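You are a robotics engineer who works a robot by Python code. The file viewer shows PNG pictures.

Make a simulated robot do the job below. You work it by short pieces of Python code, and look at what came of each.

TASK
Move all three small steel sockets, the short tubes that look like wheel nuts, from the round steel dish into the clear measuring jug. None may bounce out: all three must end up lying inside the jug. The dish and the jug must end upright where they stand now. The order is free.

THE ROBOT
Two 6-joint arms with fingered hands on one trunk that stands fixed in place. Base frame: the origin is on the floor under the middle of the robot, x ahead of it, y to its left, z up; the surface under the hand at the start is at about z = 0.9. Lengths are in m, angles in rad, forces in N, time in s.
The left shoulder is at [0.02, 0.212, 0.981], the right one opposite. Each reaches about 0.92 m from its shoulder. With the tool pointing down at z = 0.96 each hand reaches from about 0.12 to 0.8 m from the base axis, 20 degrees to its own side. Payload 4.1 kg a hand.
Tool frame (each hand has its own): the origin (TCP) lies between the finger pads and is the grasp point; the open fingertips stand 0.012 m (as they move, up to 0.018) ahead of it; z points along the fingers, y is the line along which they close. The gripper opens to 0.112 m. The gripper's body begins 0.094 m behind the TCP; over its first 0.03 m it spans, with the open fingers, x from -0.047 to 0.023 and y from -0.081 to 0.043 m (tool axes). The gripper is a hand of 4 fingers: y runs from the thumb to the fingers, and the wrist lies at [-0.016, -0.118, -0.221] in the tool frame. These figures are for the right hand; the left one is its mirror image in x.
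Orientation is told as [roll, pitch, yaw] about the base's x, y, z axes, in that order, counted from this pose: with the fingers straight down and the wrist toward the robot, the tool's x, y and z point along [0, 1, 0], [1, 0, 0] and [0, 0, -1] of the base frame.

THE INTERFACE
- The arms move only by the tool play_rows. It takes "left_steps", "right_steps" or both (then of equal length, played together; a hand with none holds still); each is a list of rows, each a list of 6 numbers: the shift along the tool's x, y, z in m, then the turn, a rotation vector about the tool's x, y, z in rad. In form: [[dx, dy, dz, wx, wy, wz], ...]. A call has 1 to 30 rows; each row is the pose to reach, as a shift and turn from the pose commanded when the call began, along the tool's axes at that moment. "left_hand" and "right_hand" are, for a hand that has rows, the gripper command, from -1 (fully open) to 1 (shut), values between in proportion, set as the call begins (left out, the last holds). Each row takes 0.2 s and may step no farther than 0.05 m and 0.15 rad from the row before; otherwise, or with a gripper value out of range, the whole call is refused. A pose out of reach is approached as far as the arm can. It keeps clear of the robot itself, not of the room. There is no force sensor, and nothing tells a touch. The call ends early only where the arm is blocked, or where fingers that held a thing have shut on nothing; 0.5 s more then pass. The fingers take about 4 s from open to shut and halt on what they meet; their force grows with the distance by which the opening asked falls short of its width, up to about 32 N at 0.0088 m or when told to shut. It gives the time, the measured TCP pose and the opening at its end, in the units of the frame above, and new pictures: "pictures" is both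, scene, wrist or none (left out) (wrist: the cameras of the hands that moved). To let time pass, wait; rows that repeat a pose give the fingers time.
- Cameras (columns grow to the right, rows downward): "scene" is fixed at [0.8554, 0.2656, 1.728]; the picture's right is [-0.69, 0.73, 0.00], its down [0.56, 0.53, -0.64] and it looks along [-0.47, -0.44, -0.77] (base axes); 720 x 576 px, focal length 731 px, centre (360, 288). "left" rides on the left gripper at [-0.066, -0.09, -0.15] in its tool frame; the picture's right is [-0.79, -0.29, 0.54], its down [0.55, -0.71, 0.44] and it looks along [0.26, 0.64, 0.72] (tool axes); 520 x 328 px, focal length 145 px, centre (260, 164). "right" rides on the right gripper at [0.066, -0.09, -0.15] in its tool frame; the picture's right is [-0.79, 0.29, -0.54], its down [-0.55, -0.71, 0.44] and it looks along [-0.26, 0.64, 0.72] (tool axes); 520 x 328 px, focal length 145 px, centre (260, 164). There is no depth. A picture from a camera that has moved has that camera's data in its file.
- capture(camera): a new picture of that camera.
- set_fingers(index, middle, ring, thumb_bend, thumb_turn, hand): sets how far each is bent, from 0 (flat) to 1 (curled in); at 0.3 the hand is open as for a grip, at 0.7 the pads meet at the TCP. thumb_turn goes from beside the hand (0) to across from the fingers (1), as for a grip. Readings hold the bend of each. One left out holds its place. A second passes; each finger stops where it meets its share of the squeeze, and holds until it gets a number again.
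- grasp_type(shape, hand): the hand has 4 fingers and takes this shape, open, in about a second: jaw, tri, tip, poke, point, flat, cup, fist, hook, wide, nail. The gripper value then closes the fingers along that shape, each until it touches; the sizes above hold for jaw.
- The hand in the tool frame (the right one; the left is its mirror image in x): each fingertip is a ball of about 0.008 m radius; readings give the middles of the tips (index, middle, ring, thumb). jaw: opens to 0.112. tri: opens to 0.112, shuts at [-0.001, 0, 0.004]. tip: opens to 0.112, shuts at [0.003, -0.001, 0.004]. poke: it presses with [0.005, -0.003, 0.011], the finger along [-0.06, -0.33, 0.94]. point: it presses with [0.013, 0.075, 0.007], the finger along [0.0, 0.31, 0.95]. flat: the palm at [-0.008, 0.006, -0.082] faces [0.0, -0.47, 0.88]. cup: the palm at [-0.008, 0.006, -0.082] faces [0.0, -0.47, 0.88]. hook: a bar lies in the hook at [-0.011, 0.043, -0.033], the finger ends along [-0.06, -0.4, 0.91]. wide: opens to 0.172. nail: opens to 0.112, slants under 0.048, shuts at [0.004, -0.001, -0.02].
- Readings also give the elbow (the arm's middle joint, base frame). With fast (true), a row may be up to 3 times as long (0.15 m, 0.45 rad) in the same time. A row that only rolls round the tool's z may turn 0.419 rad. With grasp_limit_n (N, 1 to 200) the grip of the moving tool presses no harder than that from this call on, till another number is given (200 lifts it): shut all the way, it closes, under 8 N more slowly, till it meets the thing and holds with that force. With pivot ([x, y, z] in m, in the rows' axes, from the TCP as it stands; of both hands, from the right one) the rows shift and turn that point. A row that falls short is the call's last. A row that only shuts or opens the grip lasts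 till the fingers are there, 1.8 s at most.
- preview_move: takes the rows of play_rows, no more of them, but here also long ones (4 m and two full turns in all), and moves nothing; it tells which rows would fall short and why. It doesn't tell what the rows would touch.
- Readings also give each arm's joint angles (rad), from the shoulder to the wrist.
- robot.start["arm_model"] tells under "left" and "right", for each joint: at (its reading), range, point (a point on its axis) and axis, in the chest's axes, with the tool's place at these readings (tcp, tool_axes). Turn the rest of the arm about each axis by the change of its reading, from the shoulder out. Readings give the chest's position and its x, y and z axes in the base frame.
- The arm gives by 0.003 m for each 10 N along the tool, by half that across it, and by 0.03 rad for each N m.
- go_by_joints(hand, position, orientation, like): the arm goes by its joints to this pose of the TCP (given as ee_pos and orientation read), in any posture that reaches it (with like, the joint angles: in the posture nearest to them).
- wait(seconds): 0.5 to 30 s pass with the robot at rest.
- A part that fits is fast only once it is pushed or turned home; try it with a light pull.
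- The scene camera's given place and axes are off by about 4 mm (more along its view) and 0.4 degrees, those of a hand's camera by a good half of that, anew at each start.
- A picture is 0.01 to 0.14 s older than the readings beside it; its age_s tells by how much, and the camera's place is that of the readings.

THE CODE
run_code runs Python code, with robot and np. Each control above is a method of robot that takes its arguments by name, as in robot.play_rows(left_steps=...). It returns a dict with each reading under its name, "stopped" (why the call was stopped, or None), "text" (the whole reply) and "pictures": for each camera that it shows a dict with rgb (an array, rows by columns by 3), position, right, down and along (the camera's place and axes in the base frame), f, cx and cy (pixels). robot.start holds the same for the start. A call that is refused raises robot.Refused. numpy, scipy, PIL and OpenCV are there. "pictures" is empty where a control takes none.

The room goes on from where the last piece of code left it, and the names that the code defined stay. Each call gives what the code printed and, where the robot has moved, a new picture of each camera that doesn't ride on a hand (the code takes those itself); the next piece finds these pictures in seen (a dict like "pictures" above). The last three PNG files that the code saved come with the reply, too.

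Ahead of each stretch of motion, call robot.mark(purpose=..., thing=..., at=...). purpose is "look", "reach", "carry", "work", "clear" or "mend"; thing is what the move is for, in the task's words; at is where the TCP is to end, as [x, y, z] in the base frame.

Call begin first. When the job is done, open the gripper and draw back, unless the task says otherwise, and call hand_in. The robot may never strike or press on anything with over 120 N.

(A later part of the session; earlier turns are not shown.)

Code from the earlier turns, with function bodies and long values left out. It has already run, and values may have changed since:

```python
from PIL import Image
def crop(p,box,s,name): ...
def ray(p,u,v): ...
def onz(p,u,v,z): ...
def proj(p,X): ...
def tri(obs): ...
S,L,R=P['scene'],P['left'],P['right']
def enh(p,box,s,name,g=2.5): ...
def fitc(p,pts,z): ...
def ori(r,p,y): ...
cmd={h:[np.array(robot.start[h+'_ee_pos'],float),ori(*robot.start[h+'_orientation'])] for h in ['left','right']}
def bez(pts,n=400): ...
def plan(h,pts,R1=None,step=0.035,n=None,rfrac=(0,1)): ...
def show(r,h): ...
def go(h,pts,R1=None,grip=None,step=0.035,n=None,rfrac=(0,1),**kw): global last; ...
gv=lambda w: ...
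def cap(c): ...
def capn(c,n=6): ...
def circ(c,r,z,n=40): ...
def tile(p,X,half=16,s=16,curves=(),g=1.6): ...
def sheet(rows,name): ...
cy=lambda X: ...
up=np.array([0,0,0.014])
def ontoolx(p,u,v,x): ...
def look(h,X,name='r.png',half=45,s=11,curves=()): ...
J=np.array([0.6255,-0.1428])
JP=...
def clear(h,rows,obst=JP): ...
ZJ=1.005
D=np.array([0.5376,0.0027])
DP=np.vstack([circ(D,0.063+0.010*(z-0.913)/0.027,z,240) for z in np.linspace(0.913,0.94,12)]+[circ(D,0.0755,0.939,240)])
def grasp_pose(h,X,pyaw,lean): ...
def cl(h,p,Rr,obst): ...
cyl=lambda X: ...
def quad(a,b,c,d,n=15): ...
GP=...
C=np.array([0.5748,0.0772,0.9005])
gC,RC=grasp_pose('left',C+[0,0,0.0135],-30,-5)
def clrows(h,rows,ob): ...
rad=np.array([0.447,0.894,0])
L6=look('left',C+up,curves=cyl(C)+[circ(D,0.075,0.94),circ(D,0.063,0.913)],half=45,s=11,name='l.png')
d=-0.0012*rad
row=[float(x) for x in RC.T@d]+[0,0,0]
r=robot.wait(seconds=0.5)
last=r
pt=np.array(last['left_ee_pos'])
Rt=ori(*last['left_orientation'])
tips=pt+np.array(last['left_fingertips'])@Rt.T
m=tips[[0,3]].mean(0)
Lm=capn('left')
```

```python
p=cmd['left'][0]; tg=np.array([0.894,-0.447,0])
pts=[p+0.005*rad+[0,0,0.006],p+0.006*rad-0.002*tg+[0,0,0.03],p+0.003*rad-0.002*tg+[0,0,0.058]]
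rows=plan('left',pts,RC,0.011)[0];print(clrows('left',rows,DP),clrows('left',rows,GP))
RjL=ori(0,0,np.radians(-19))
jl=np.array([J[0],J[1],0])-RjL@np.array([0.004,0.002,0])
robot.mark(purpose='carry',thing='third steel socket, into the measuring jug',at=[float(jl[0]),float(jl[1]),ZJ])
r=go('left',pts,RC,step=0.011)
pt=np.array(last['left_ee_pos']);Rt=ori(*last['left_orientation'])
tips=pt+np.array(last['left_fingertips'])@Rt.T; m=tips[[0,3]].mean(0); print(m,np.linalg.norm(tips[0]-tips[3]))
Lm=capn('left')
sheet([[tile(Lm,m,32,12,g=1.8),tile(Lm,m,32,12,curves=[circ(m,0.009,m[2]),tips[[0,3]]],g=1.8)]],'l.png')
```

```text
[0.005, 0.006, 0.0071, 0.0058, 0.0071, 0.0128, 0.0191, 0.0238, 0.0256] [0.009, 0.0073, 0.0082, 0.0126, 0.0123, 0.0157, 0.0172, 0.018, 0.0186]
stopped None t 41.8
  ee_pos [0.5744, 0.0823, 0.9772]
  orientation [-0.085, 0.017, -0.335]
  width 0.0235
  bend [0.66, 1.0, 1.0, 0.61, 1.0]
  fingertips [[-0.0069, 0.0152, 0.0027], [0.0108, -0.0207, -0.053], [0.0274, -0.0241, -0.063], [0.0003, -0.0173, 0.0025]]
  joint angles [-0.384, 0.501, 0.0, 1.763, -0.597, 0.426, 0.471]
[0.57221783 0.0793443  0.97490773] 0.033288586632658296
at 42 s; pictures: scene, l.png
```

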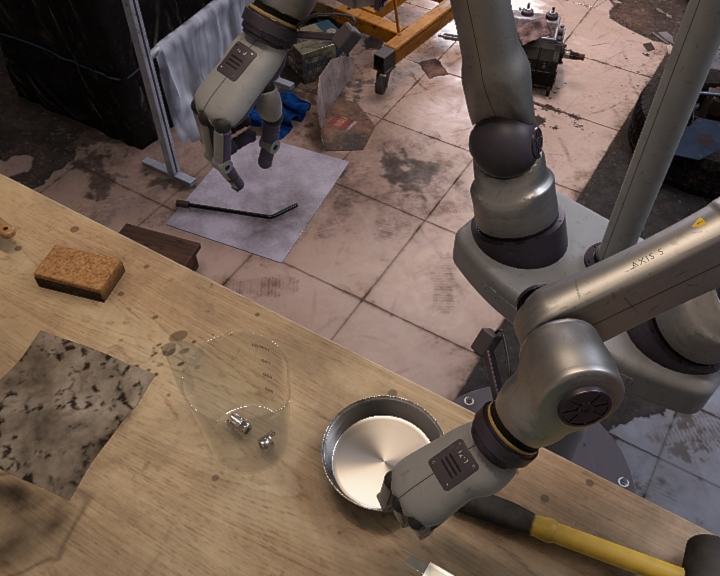

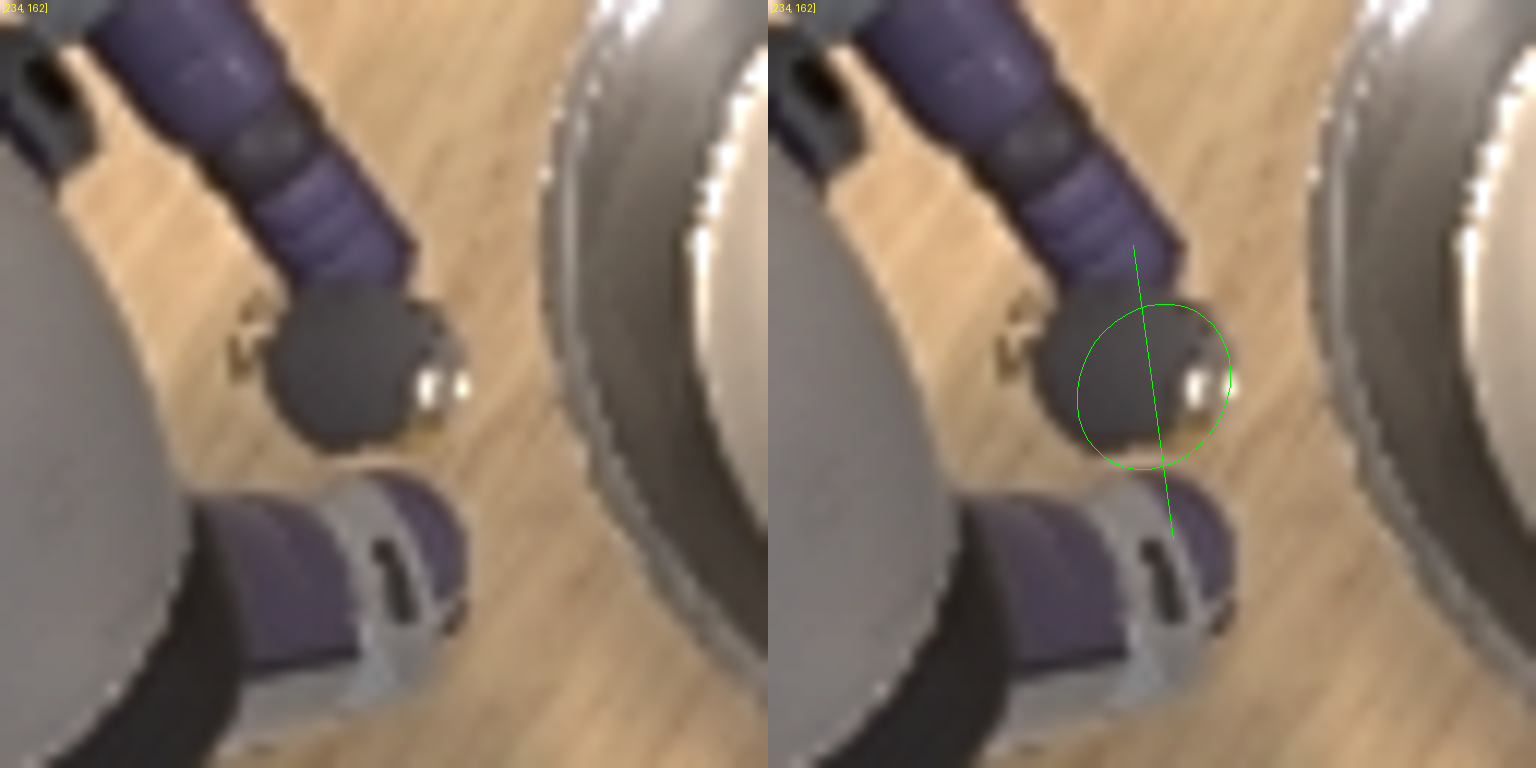

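```python
p=cmd['left'][0]
pts=[[p[0]-0.005,p[1]-0.02,1.05],[0.565,0.02,1.13],[0.60,-0.09,1.14],[jl[0],jl[1],1.15],[jl[0],jl[1],1.12],[jl[0],jl[1],1.07],[jl[0],jl[1],ZJ]]
rows=plan('left',pts,RjL,0.028,rfrac=(0.05,0.7))[0]; c=clear('left',rows); print(len(rows),c,clrows('left',rows,GP))
pv=robot.preview_move(left_steps=rows)['text'];print(pv)
assert c.min()>0.007 and 'every row is in reach' in pv
r=go('left',pts,RjL,step=0.028,rfrac=(0.05,0.7))
S9=look('scene',[J[0],J[1],1.0],'s.png',100,5)
L9=look('left',[J[0],J[1],0.98],name='l.png',half=80,s=6,curves=[circ(J,0.059,1.046),circ(J,0.048,0.902)])
```

```text
22 [0.128 0.126 0.124 0.116 0.107 0.098 0.089 0.081 0.069 0.061 0.054 0.053
 0.055 0.057 0.05  0.035 0.025 0.016 0.01  0.009 0.009 0.009] [0.0198, 0.024, 0.0325, 0.0384, 0.0451, 0.0538, 0.0679, 0.0879, 0.1096, 0.1327, 0.1574, 0.1831, 0.2078, 0.2289, 0.24, 0.2368, 0.2326, 0.2295, 0.2276, 0.2267, 0.2264, 0.2263]
left hand would fall short: row 14, 15 (row 14: the arm is stretched; short by 0.008 m and 0.0 rad; another posture of the arm reaches the last pose)
left fingertips at the last pose, as now bent (base frame): [[0.633, -0.157, 1.002], [0.606, -0.129, 1.059], [0.607, -0.111, 1.068], [0.604, -0.14, 1.003]]
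Traceback (most recent call last):
  File "code28", line 6, in <module>
    assert c.min()>0.007 and 'every row is in reach' in pv
           ^^^^^^^^^^^^^^^^^^^^^^^^^^^^^^^^^^^^^^^^^^^^^^^
AssertionError
at 42 s; pictures: scene
```

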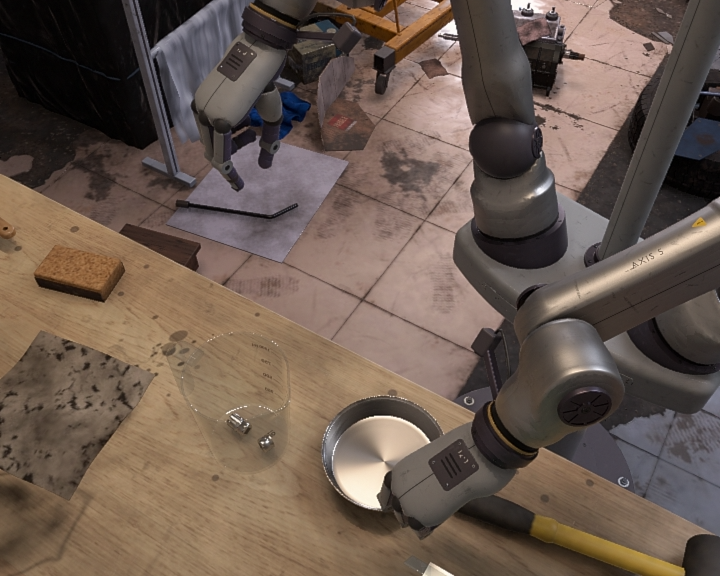

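```python
def mk(yaw,pitch,roll=0,dz=0):
    Rr=ori(np.radians(roll),np.radians(pitch),np.radians(yaw))
    j=np.array([J[0],J[1],0])-Rr@np.array([0.004,0.002,-0.035])
    p=cmd['left'][0]
    pts=[[p[0]-0.005,p[1]-0.02,1.05],[0.565,0.02,1.12],[0.60,-0.09,1.13+dz],[j[0],j[1],1.13+dz],[j[0],j[1],1.10+dz],[j[0],j[1],1.06],[j[0],j[1],ZJ]]
    return pts,Rr
for a in [(-35,0),(-45,0),(-40,-4),(-40,-4,0,0.03)]:
    pts,Rr=mk(*a); rows=plan('left',pts,Rr,0.028,rfrac=(0.1,0.7))[0]
    print(a,clear('left',rows).min(),min(clrows('left',rows,GP)),robot.preview_move(left_steps=rows)['text'][:140])
```

```text
(-35, 0) 0.009 0.0198 every row is in reach
left fingertips at the last pose, as now bent (base frame): [[0.628, -0.159, 1.002], [0.61, -0.124, 1.059], [0.617, -0
(-45, 0) 0.009 0.0198 left hand would fall short: row 14, 15 (row 14: the arm is stretched; short by 0.024 m and 0.017 rad; another posture of the arm reaches the
(-40, -4) 0.007 0.0198 every row is in reach
left fingertips at the last pose, as now bent (base frame): [[0.629, -0.161, 1.003], [0.611, -0.122, 1.058], [0.618, -
(-40, -4, 0, 0.03) 0.007 0.0197 every row is in reach
left fingertips at the last pose, as now bent (base frame): [[0.629, -0.161, 1.003], [0.611, -0.122, 1.058], [0.618, -
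at 42 s; pictures: scene
```

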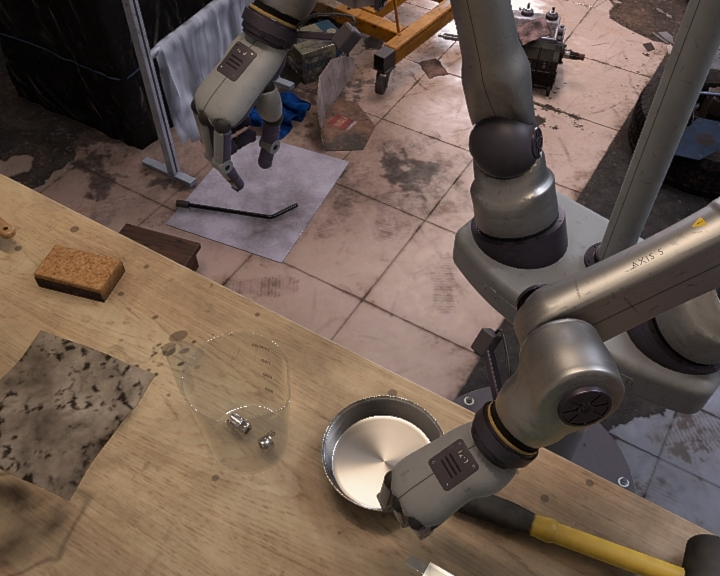

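```python
RjL=ori(0,np.radians(-8),np.radians(-28))
best=max(((cl('left',np.array([J[0]+dx,J[1]+dy,ZJ]),RjL,JP)[0],dx,dy) for dx in np.arange(-0.01,0.0101,0.001) for dy in np.arange(-0.01,0.0101,0.001)))
print(best); jl=np.array([J[0]+best[1],J[1]+best[2],ZJ])
def mk(dz=0):
    p=cmd['left'][0]
    return [[p[0]-0.005,p[1]-0.02,1.05],[0.565,0.02,1.12],[0.60,-0.09,1.13+dz],[jl[0],jl[1],1.13+dz],[jl[0],jl[1],1.10+dz],[jl[0],jl[1],1.06],jl]
print(robot.preview_move(left_steps=plan('left',mk(0.08),RjL,0.035,rfrac=(0.1,0.7))[0])['text'][:100])
pts=mk(); rows=plan('left',pts,RjL,0.028,rfrac=(0.1,0.7))[0]; c=clear('left',rows); print(c)
pv=robot.preview_move(left_steps=rows)['text']
assert best[0]>0.005 and c.min()>0.005 and 'every row is in reach' in pv
robot.mark(purpose='carry',thing='third steel socket, into the measuring jug',at=jl.tolist())
r=go('left',pts,RjL,step=0.028,rfrac=(0.1,0.7))
S9=look('scene',[J[0],J[1],1.0],'s.png',100,5)
L9=look('left',[J[0],J[1],0.98],name='l.png',half=80,s=6,curves=[circ(J,0.059,1.046),circ(J,0.048,0.902)])
```

```text
(0.006, np.float64(0.004999999999999987), np.float64(-0.004000000000000005))
every row is in reach
left fingertips at the last pose, as now bent (base frame): [[0.639, -0.16, 1.
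[0.128 0.126 0.123 0.115 0.105 0.095 0.084 0.074 0.061 0.05  0.041 0.04
 0.044 0.045 0.038 0.028 0.017 0.009 0.007 0.006 0.006]
stopped None t 46.3
  ee_pos [0.6299, -0.1454, 1.0055]
  orientation [-0.002, -0.136, -0.492]
  width 0.0186
  bend [0.65, 1.0, 1.0, 0.62, 1.0]
  fingertips [[-0.0076, 0.0153, 0.0055], [0.011, -0.02, -0.0548], [0.0274, -0.0241, -0.063], [0.0003, -0.0174, 0.0031]]
  joint angles [-0.682, 0.885, 0.0, 1.258, -0.735, 0.525, 0.623]
at 46 s; pictures: scene, s.png, l.png
```

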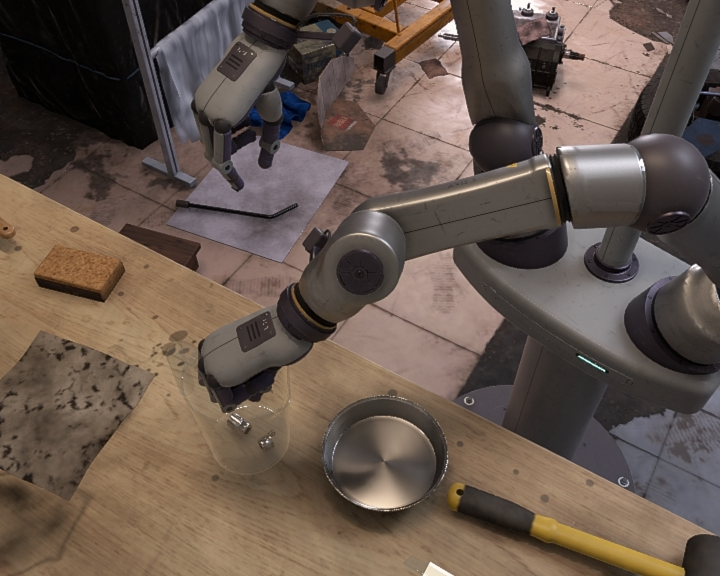

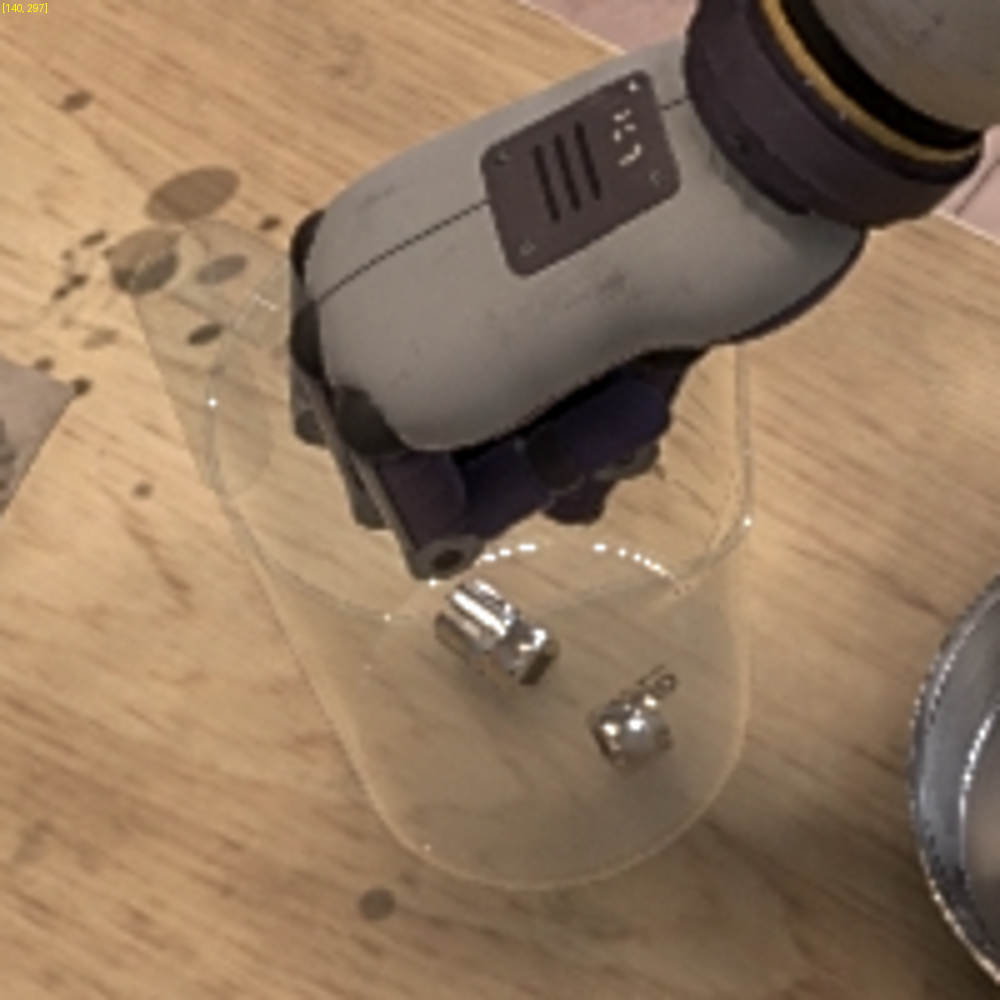

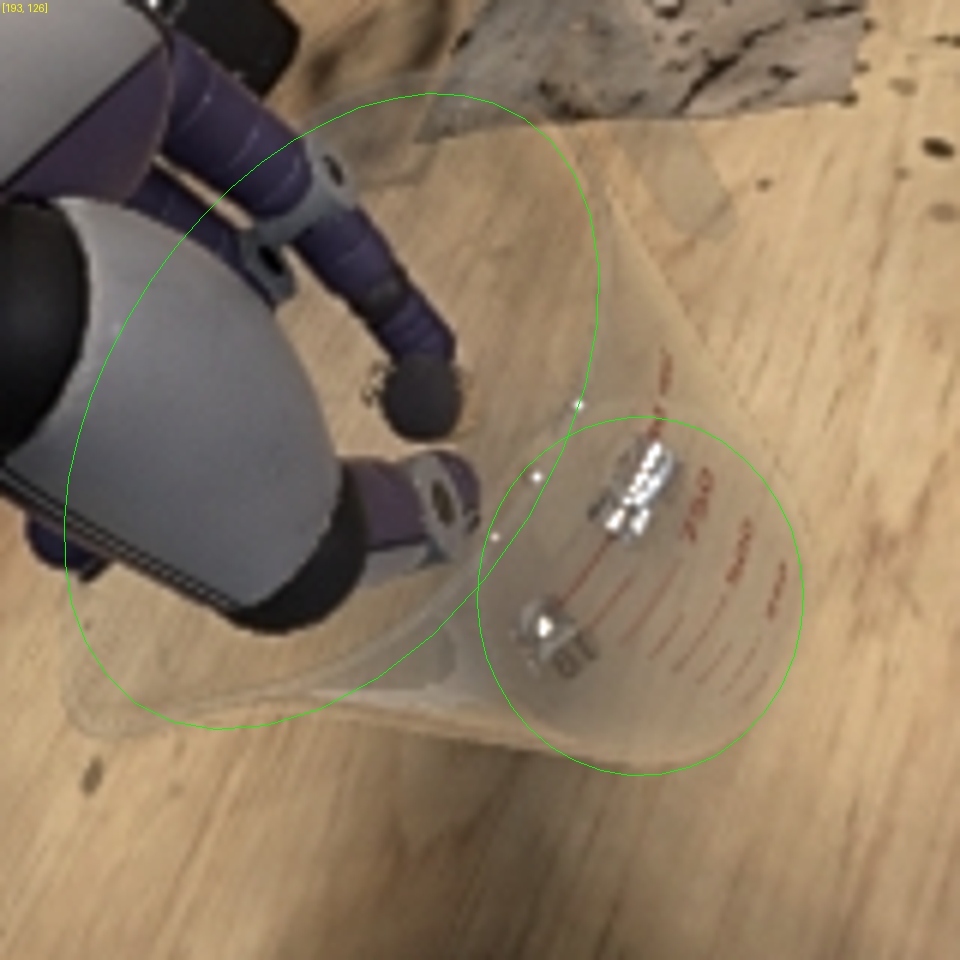

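```python
robot.mark(purpose='clear',thing='third steel socket',at=jl.tolist())
r=robot.play_rows(left_steps=[[0]*6],left_hand=gv(0.033)); last=r; show(r,'left')
S9=look('scene',[J[0],J[1],1.0],'s.png',100,5)
L9=look('left',[J[0],J[1],0.98],name='l.png',half=80,s=6,curves=[circ(J,0.059,1.046),circ(J,0.048,0.902)])
```

```text
stopped None t 47.8
  ee_pos [0.6299, -0.1454, 1.0054]
  orientation [-0.002, -0.136, -0.492]
  width 0.0336
  bend [0.58, 0.91, 0.94, 0.58, 1.0]
  fingertips [[-0.0076, 0.0242, 0.0049], [0.0115, -0.0164, -0.0365], [0.0263, -0.0206, -0.0461], [0.0, -0.0254, 0.0024]]
  joint angles [-0.681, 0.885, 0.0, 1.258, -0.735, 0.525, 0.623]
at 48 s; pictures: scene, s.png, l.png
```

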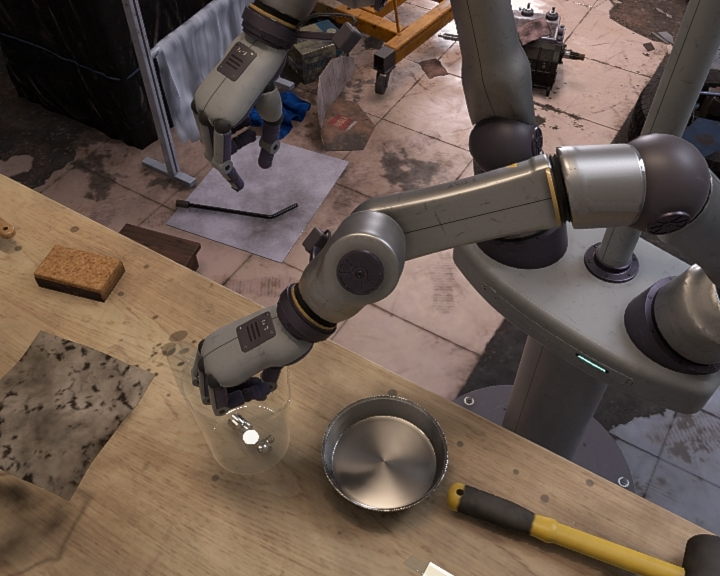

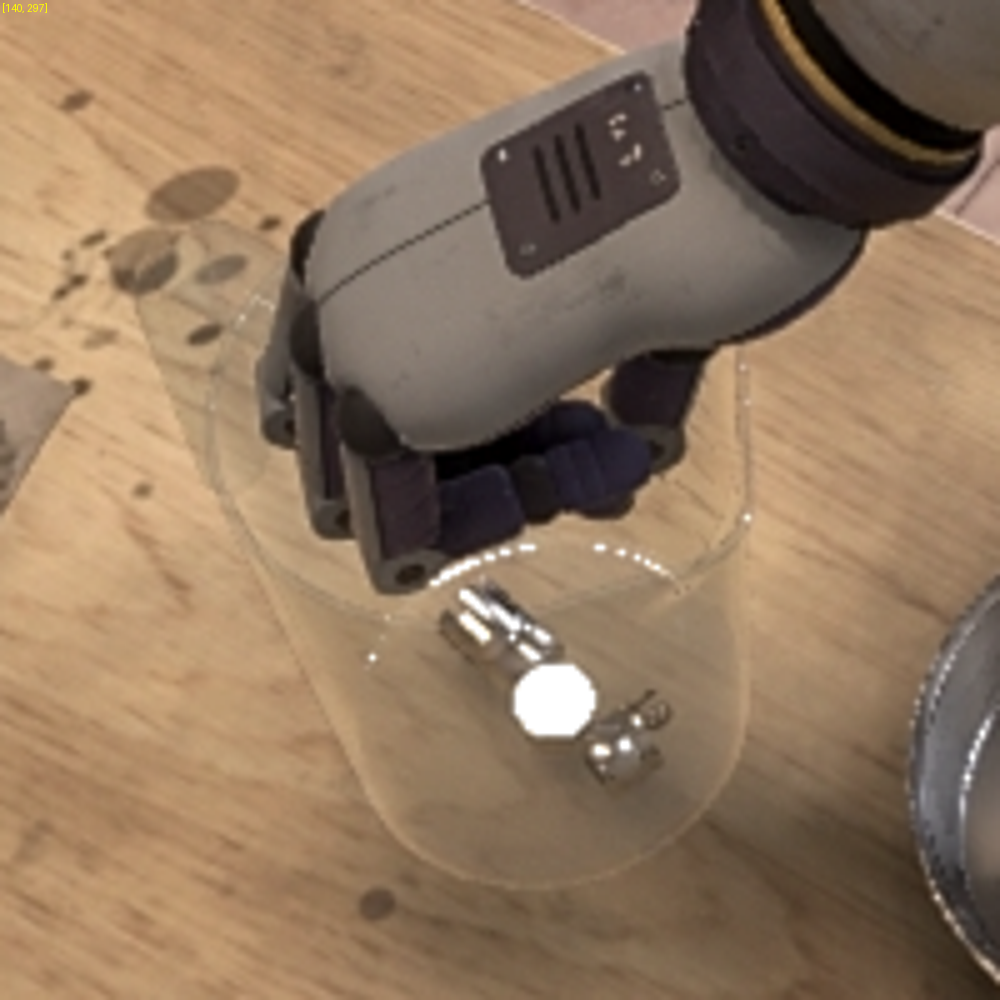

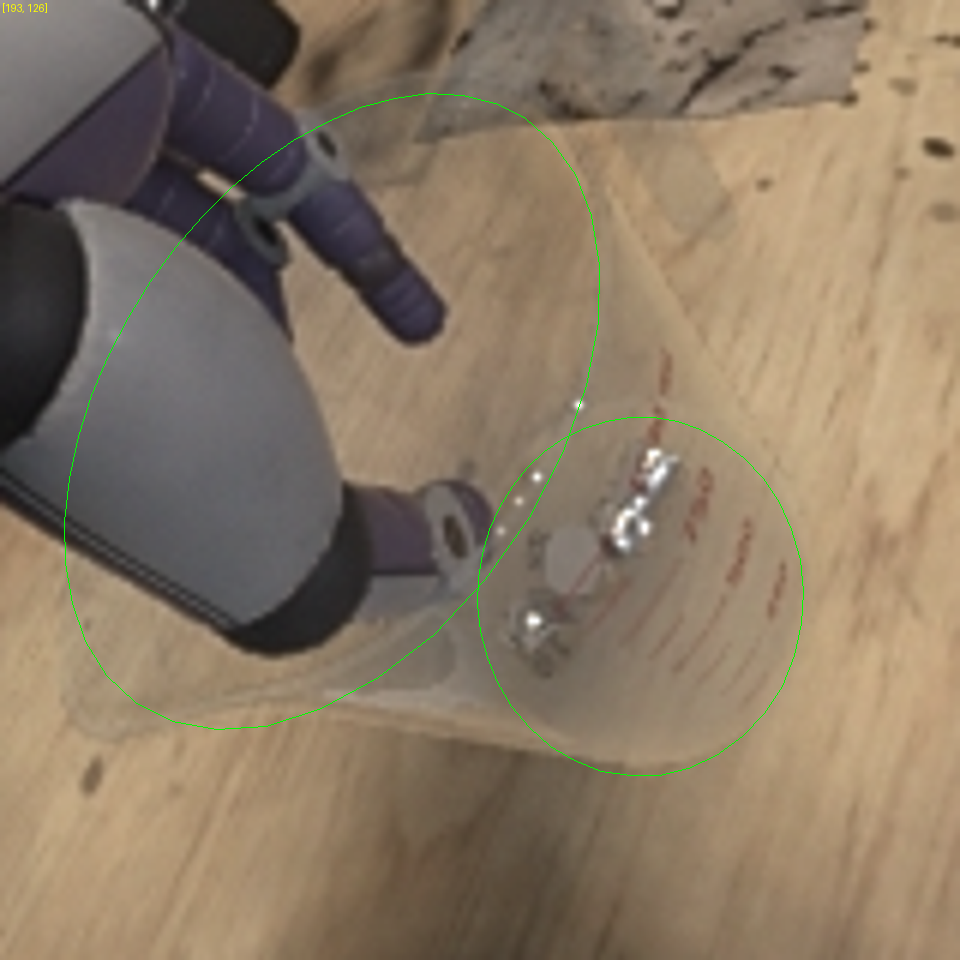

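```python
homeL=[0.42,0.15,1.17]
robot.mark(purpose='clear',thing='measuring jug',at=homeL)
p=cmd['left'][0]
pts=[[p[0],p[1],1.06],[p[0],p[1],1.09],[p[0]-0.012,p[1]+0.015,1.11]]
rows=plan('left',pts,RjL,0.03)[0]; c=clear('left',rows); print(c)
assert c.min()>0.005 and 'every row is in reach' in robot.preview_move(left_steps=rows)['text']
r=go('left',pts,RjL,step=0.03)
Rh=ori(0,0,np.radians(-10))
pts=[[0.56,-0.06,1.17],homeL]
rows=plan('left',pts,Rh,0.04)[0]; print(min(clrows('left',rows,GP)))
assert 'every row is in reach' in robot.preview_move(left_steps=rows)['text']
r=go('left',pts,Rh,grip=-1,step=0.04,right_steps=[[0]*6]*len(rows),right_hand=-1)
print(r['right_width'])
SF=capn('scene');LF=capn('left');RF=capn('right')
Image.fromarray(np.clip(np.abs(SF['rgb'].astype(int)-S['rgb'])*4,0,255).astype(np.uint8)).save('d.png')
cj=[circ(J,0.059,1.046),circ(J,0.048,0.902)]
sheet([[tile(SF,[J[0],J[1],0.97],80,4,cj,1.3),tile(RF,[J[0],J[1],0.95],40,8,cj,1.3)],[tile(SF,[D[0],D[1],0.93],80,4,[circ(D,0.075,0.94)],1.2),tile(LF,[J[0],J[1],0.95],40,8,cj,1.3)]],'f.png')
```

```text
[0.006 0.012 0.028 0.041 0.05  0.053]
stopped None t 49.5
  ee_pos [0.6151, -0.1315, 1.1086]
  orientation [-0.002, -0.136, -0.492]
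  width 0.0337
  bend [0.58, 0.91, 0.94, 0.57, 1.0]
  fingertips [[-0.0076, 0.0242, 0.0049], [0.0109, -0.0148, -0.0356], [0.0272, -0.0211, -0.0453], [0.0, -0.0254, 0.0024]]
  joint angles [-0.738, 0.841, 0.0, 0.956, -0.513, 0.836, 0.372]
0.1565
stopped None t 52.6
  ee_pos [0.4185, 0.1535, 1.171]
  orientation [-0.002, 0.002, -0.18]
  width 0.112
  bend [0.3, 0.91, 0.94, 0.3, 0.97]
  fingertips [[-0.0114, 0.0621, 0.0037], [0.0109, -0.0148, -0.0356], [0.0272, -0.0211, -0.0453], [-0.0001, -0.0631, 0.0017]]
  joint angles [-0.668, -0.007, 0.0, 1.81, -0.63, 1.014, 0.627]
0.1075
at 53 s; pictures: scene, d.png, f.png
```

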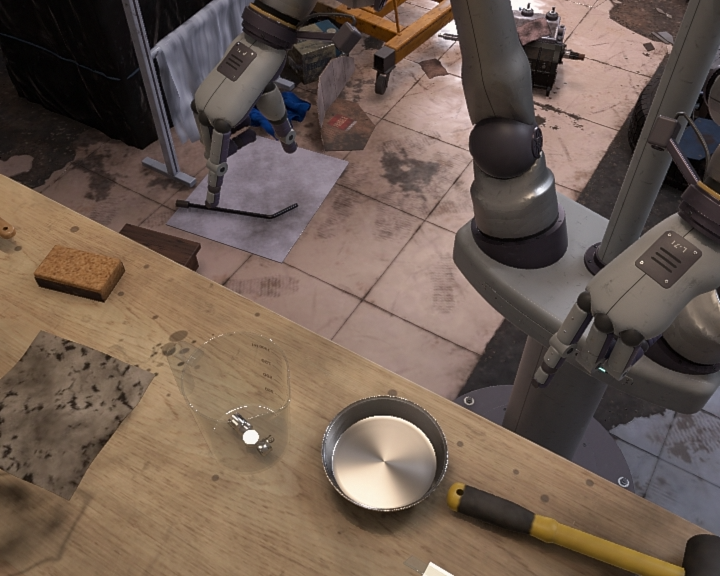

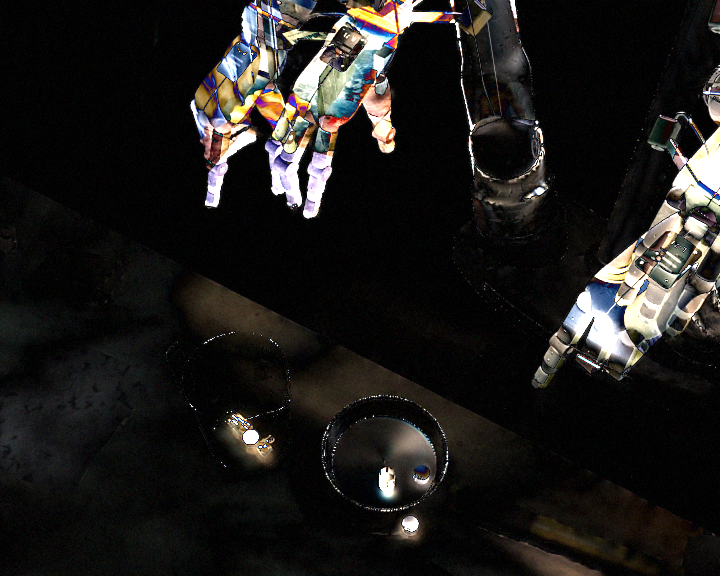

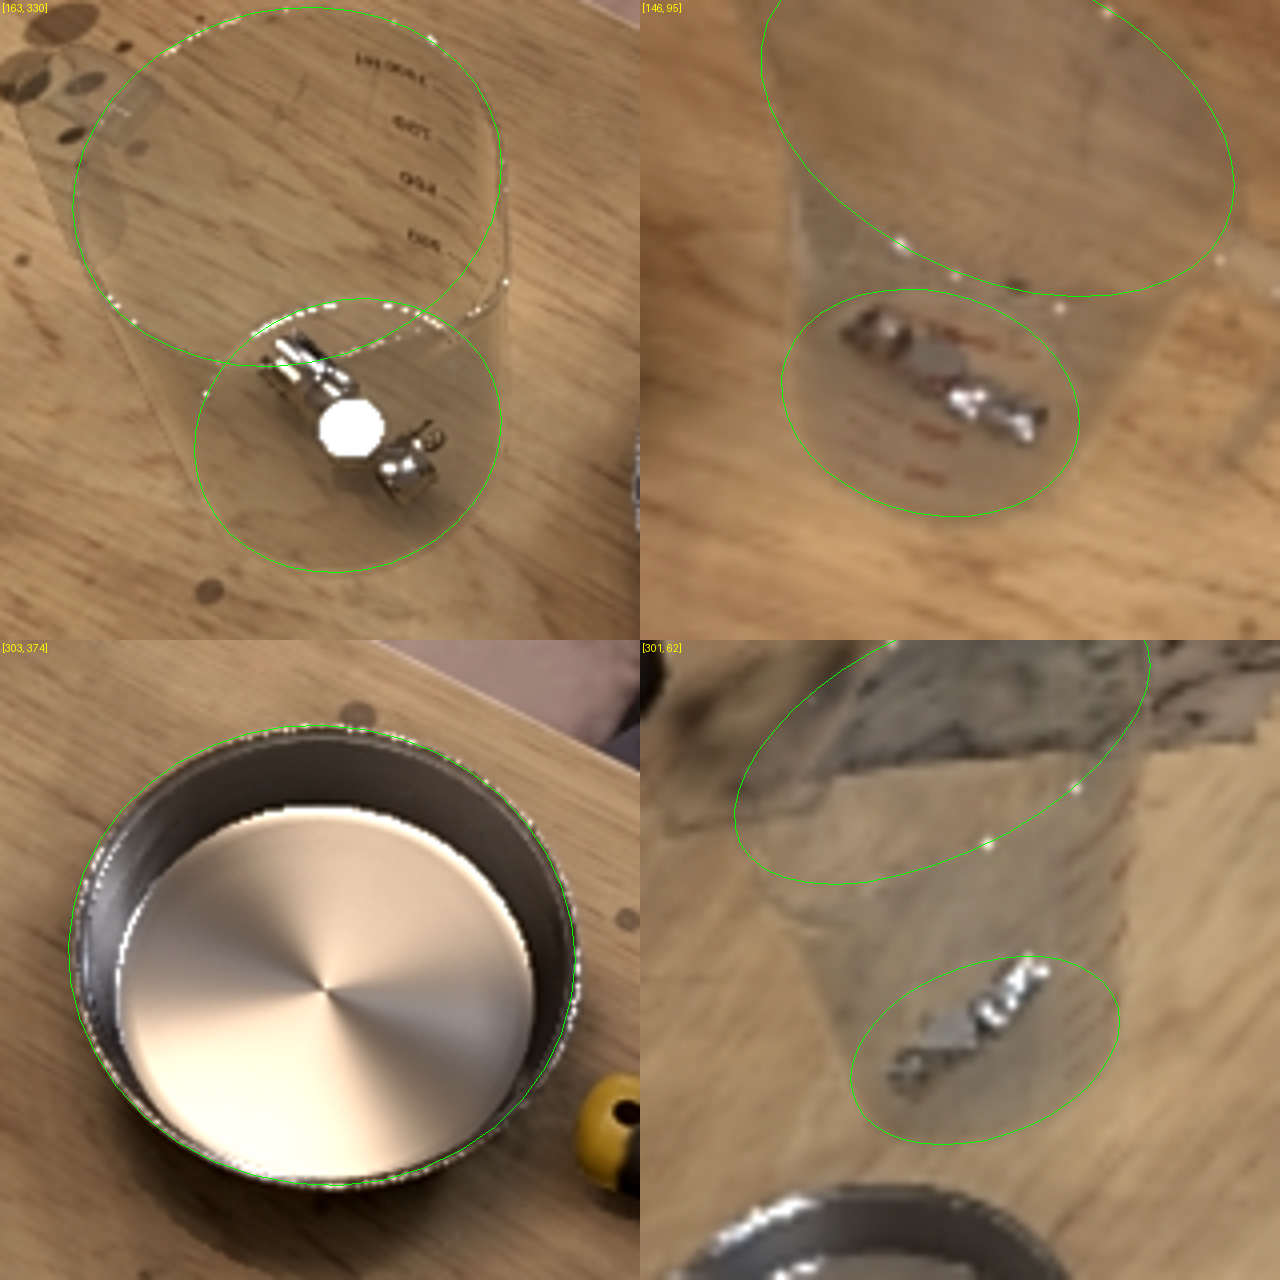

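Request:
hand_in()

```text
Handed in.
```

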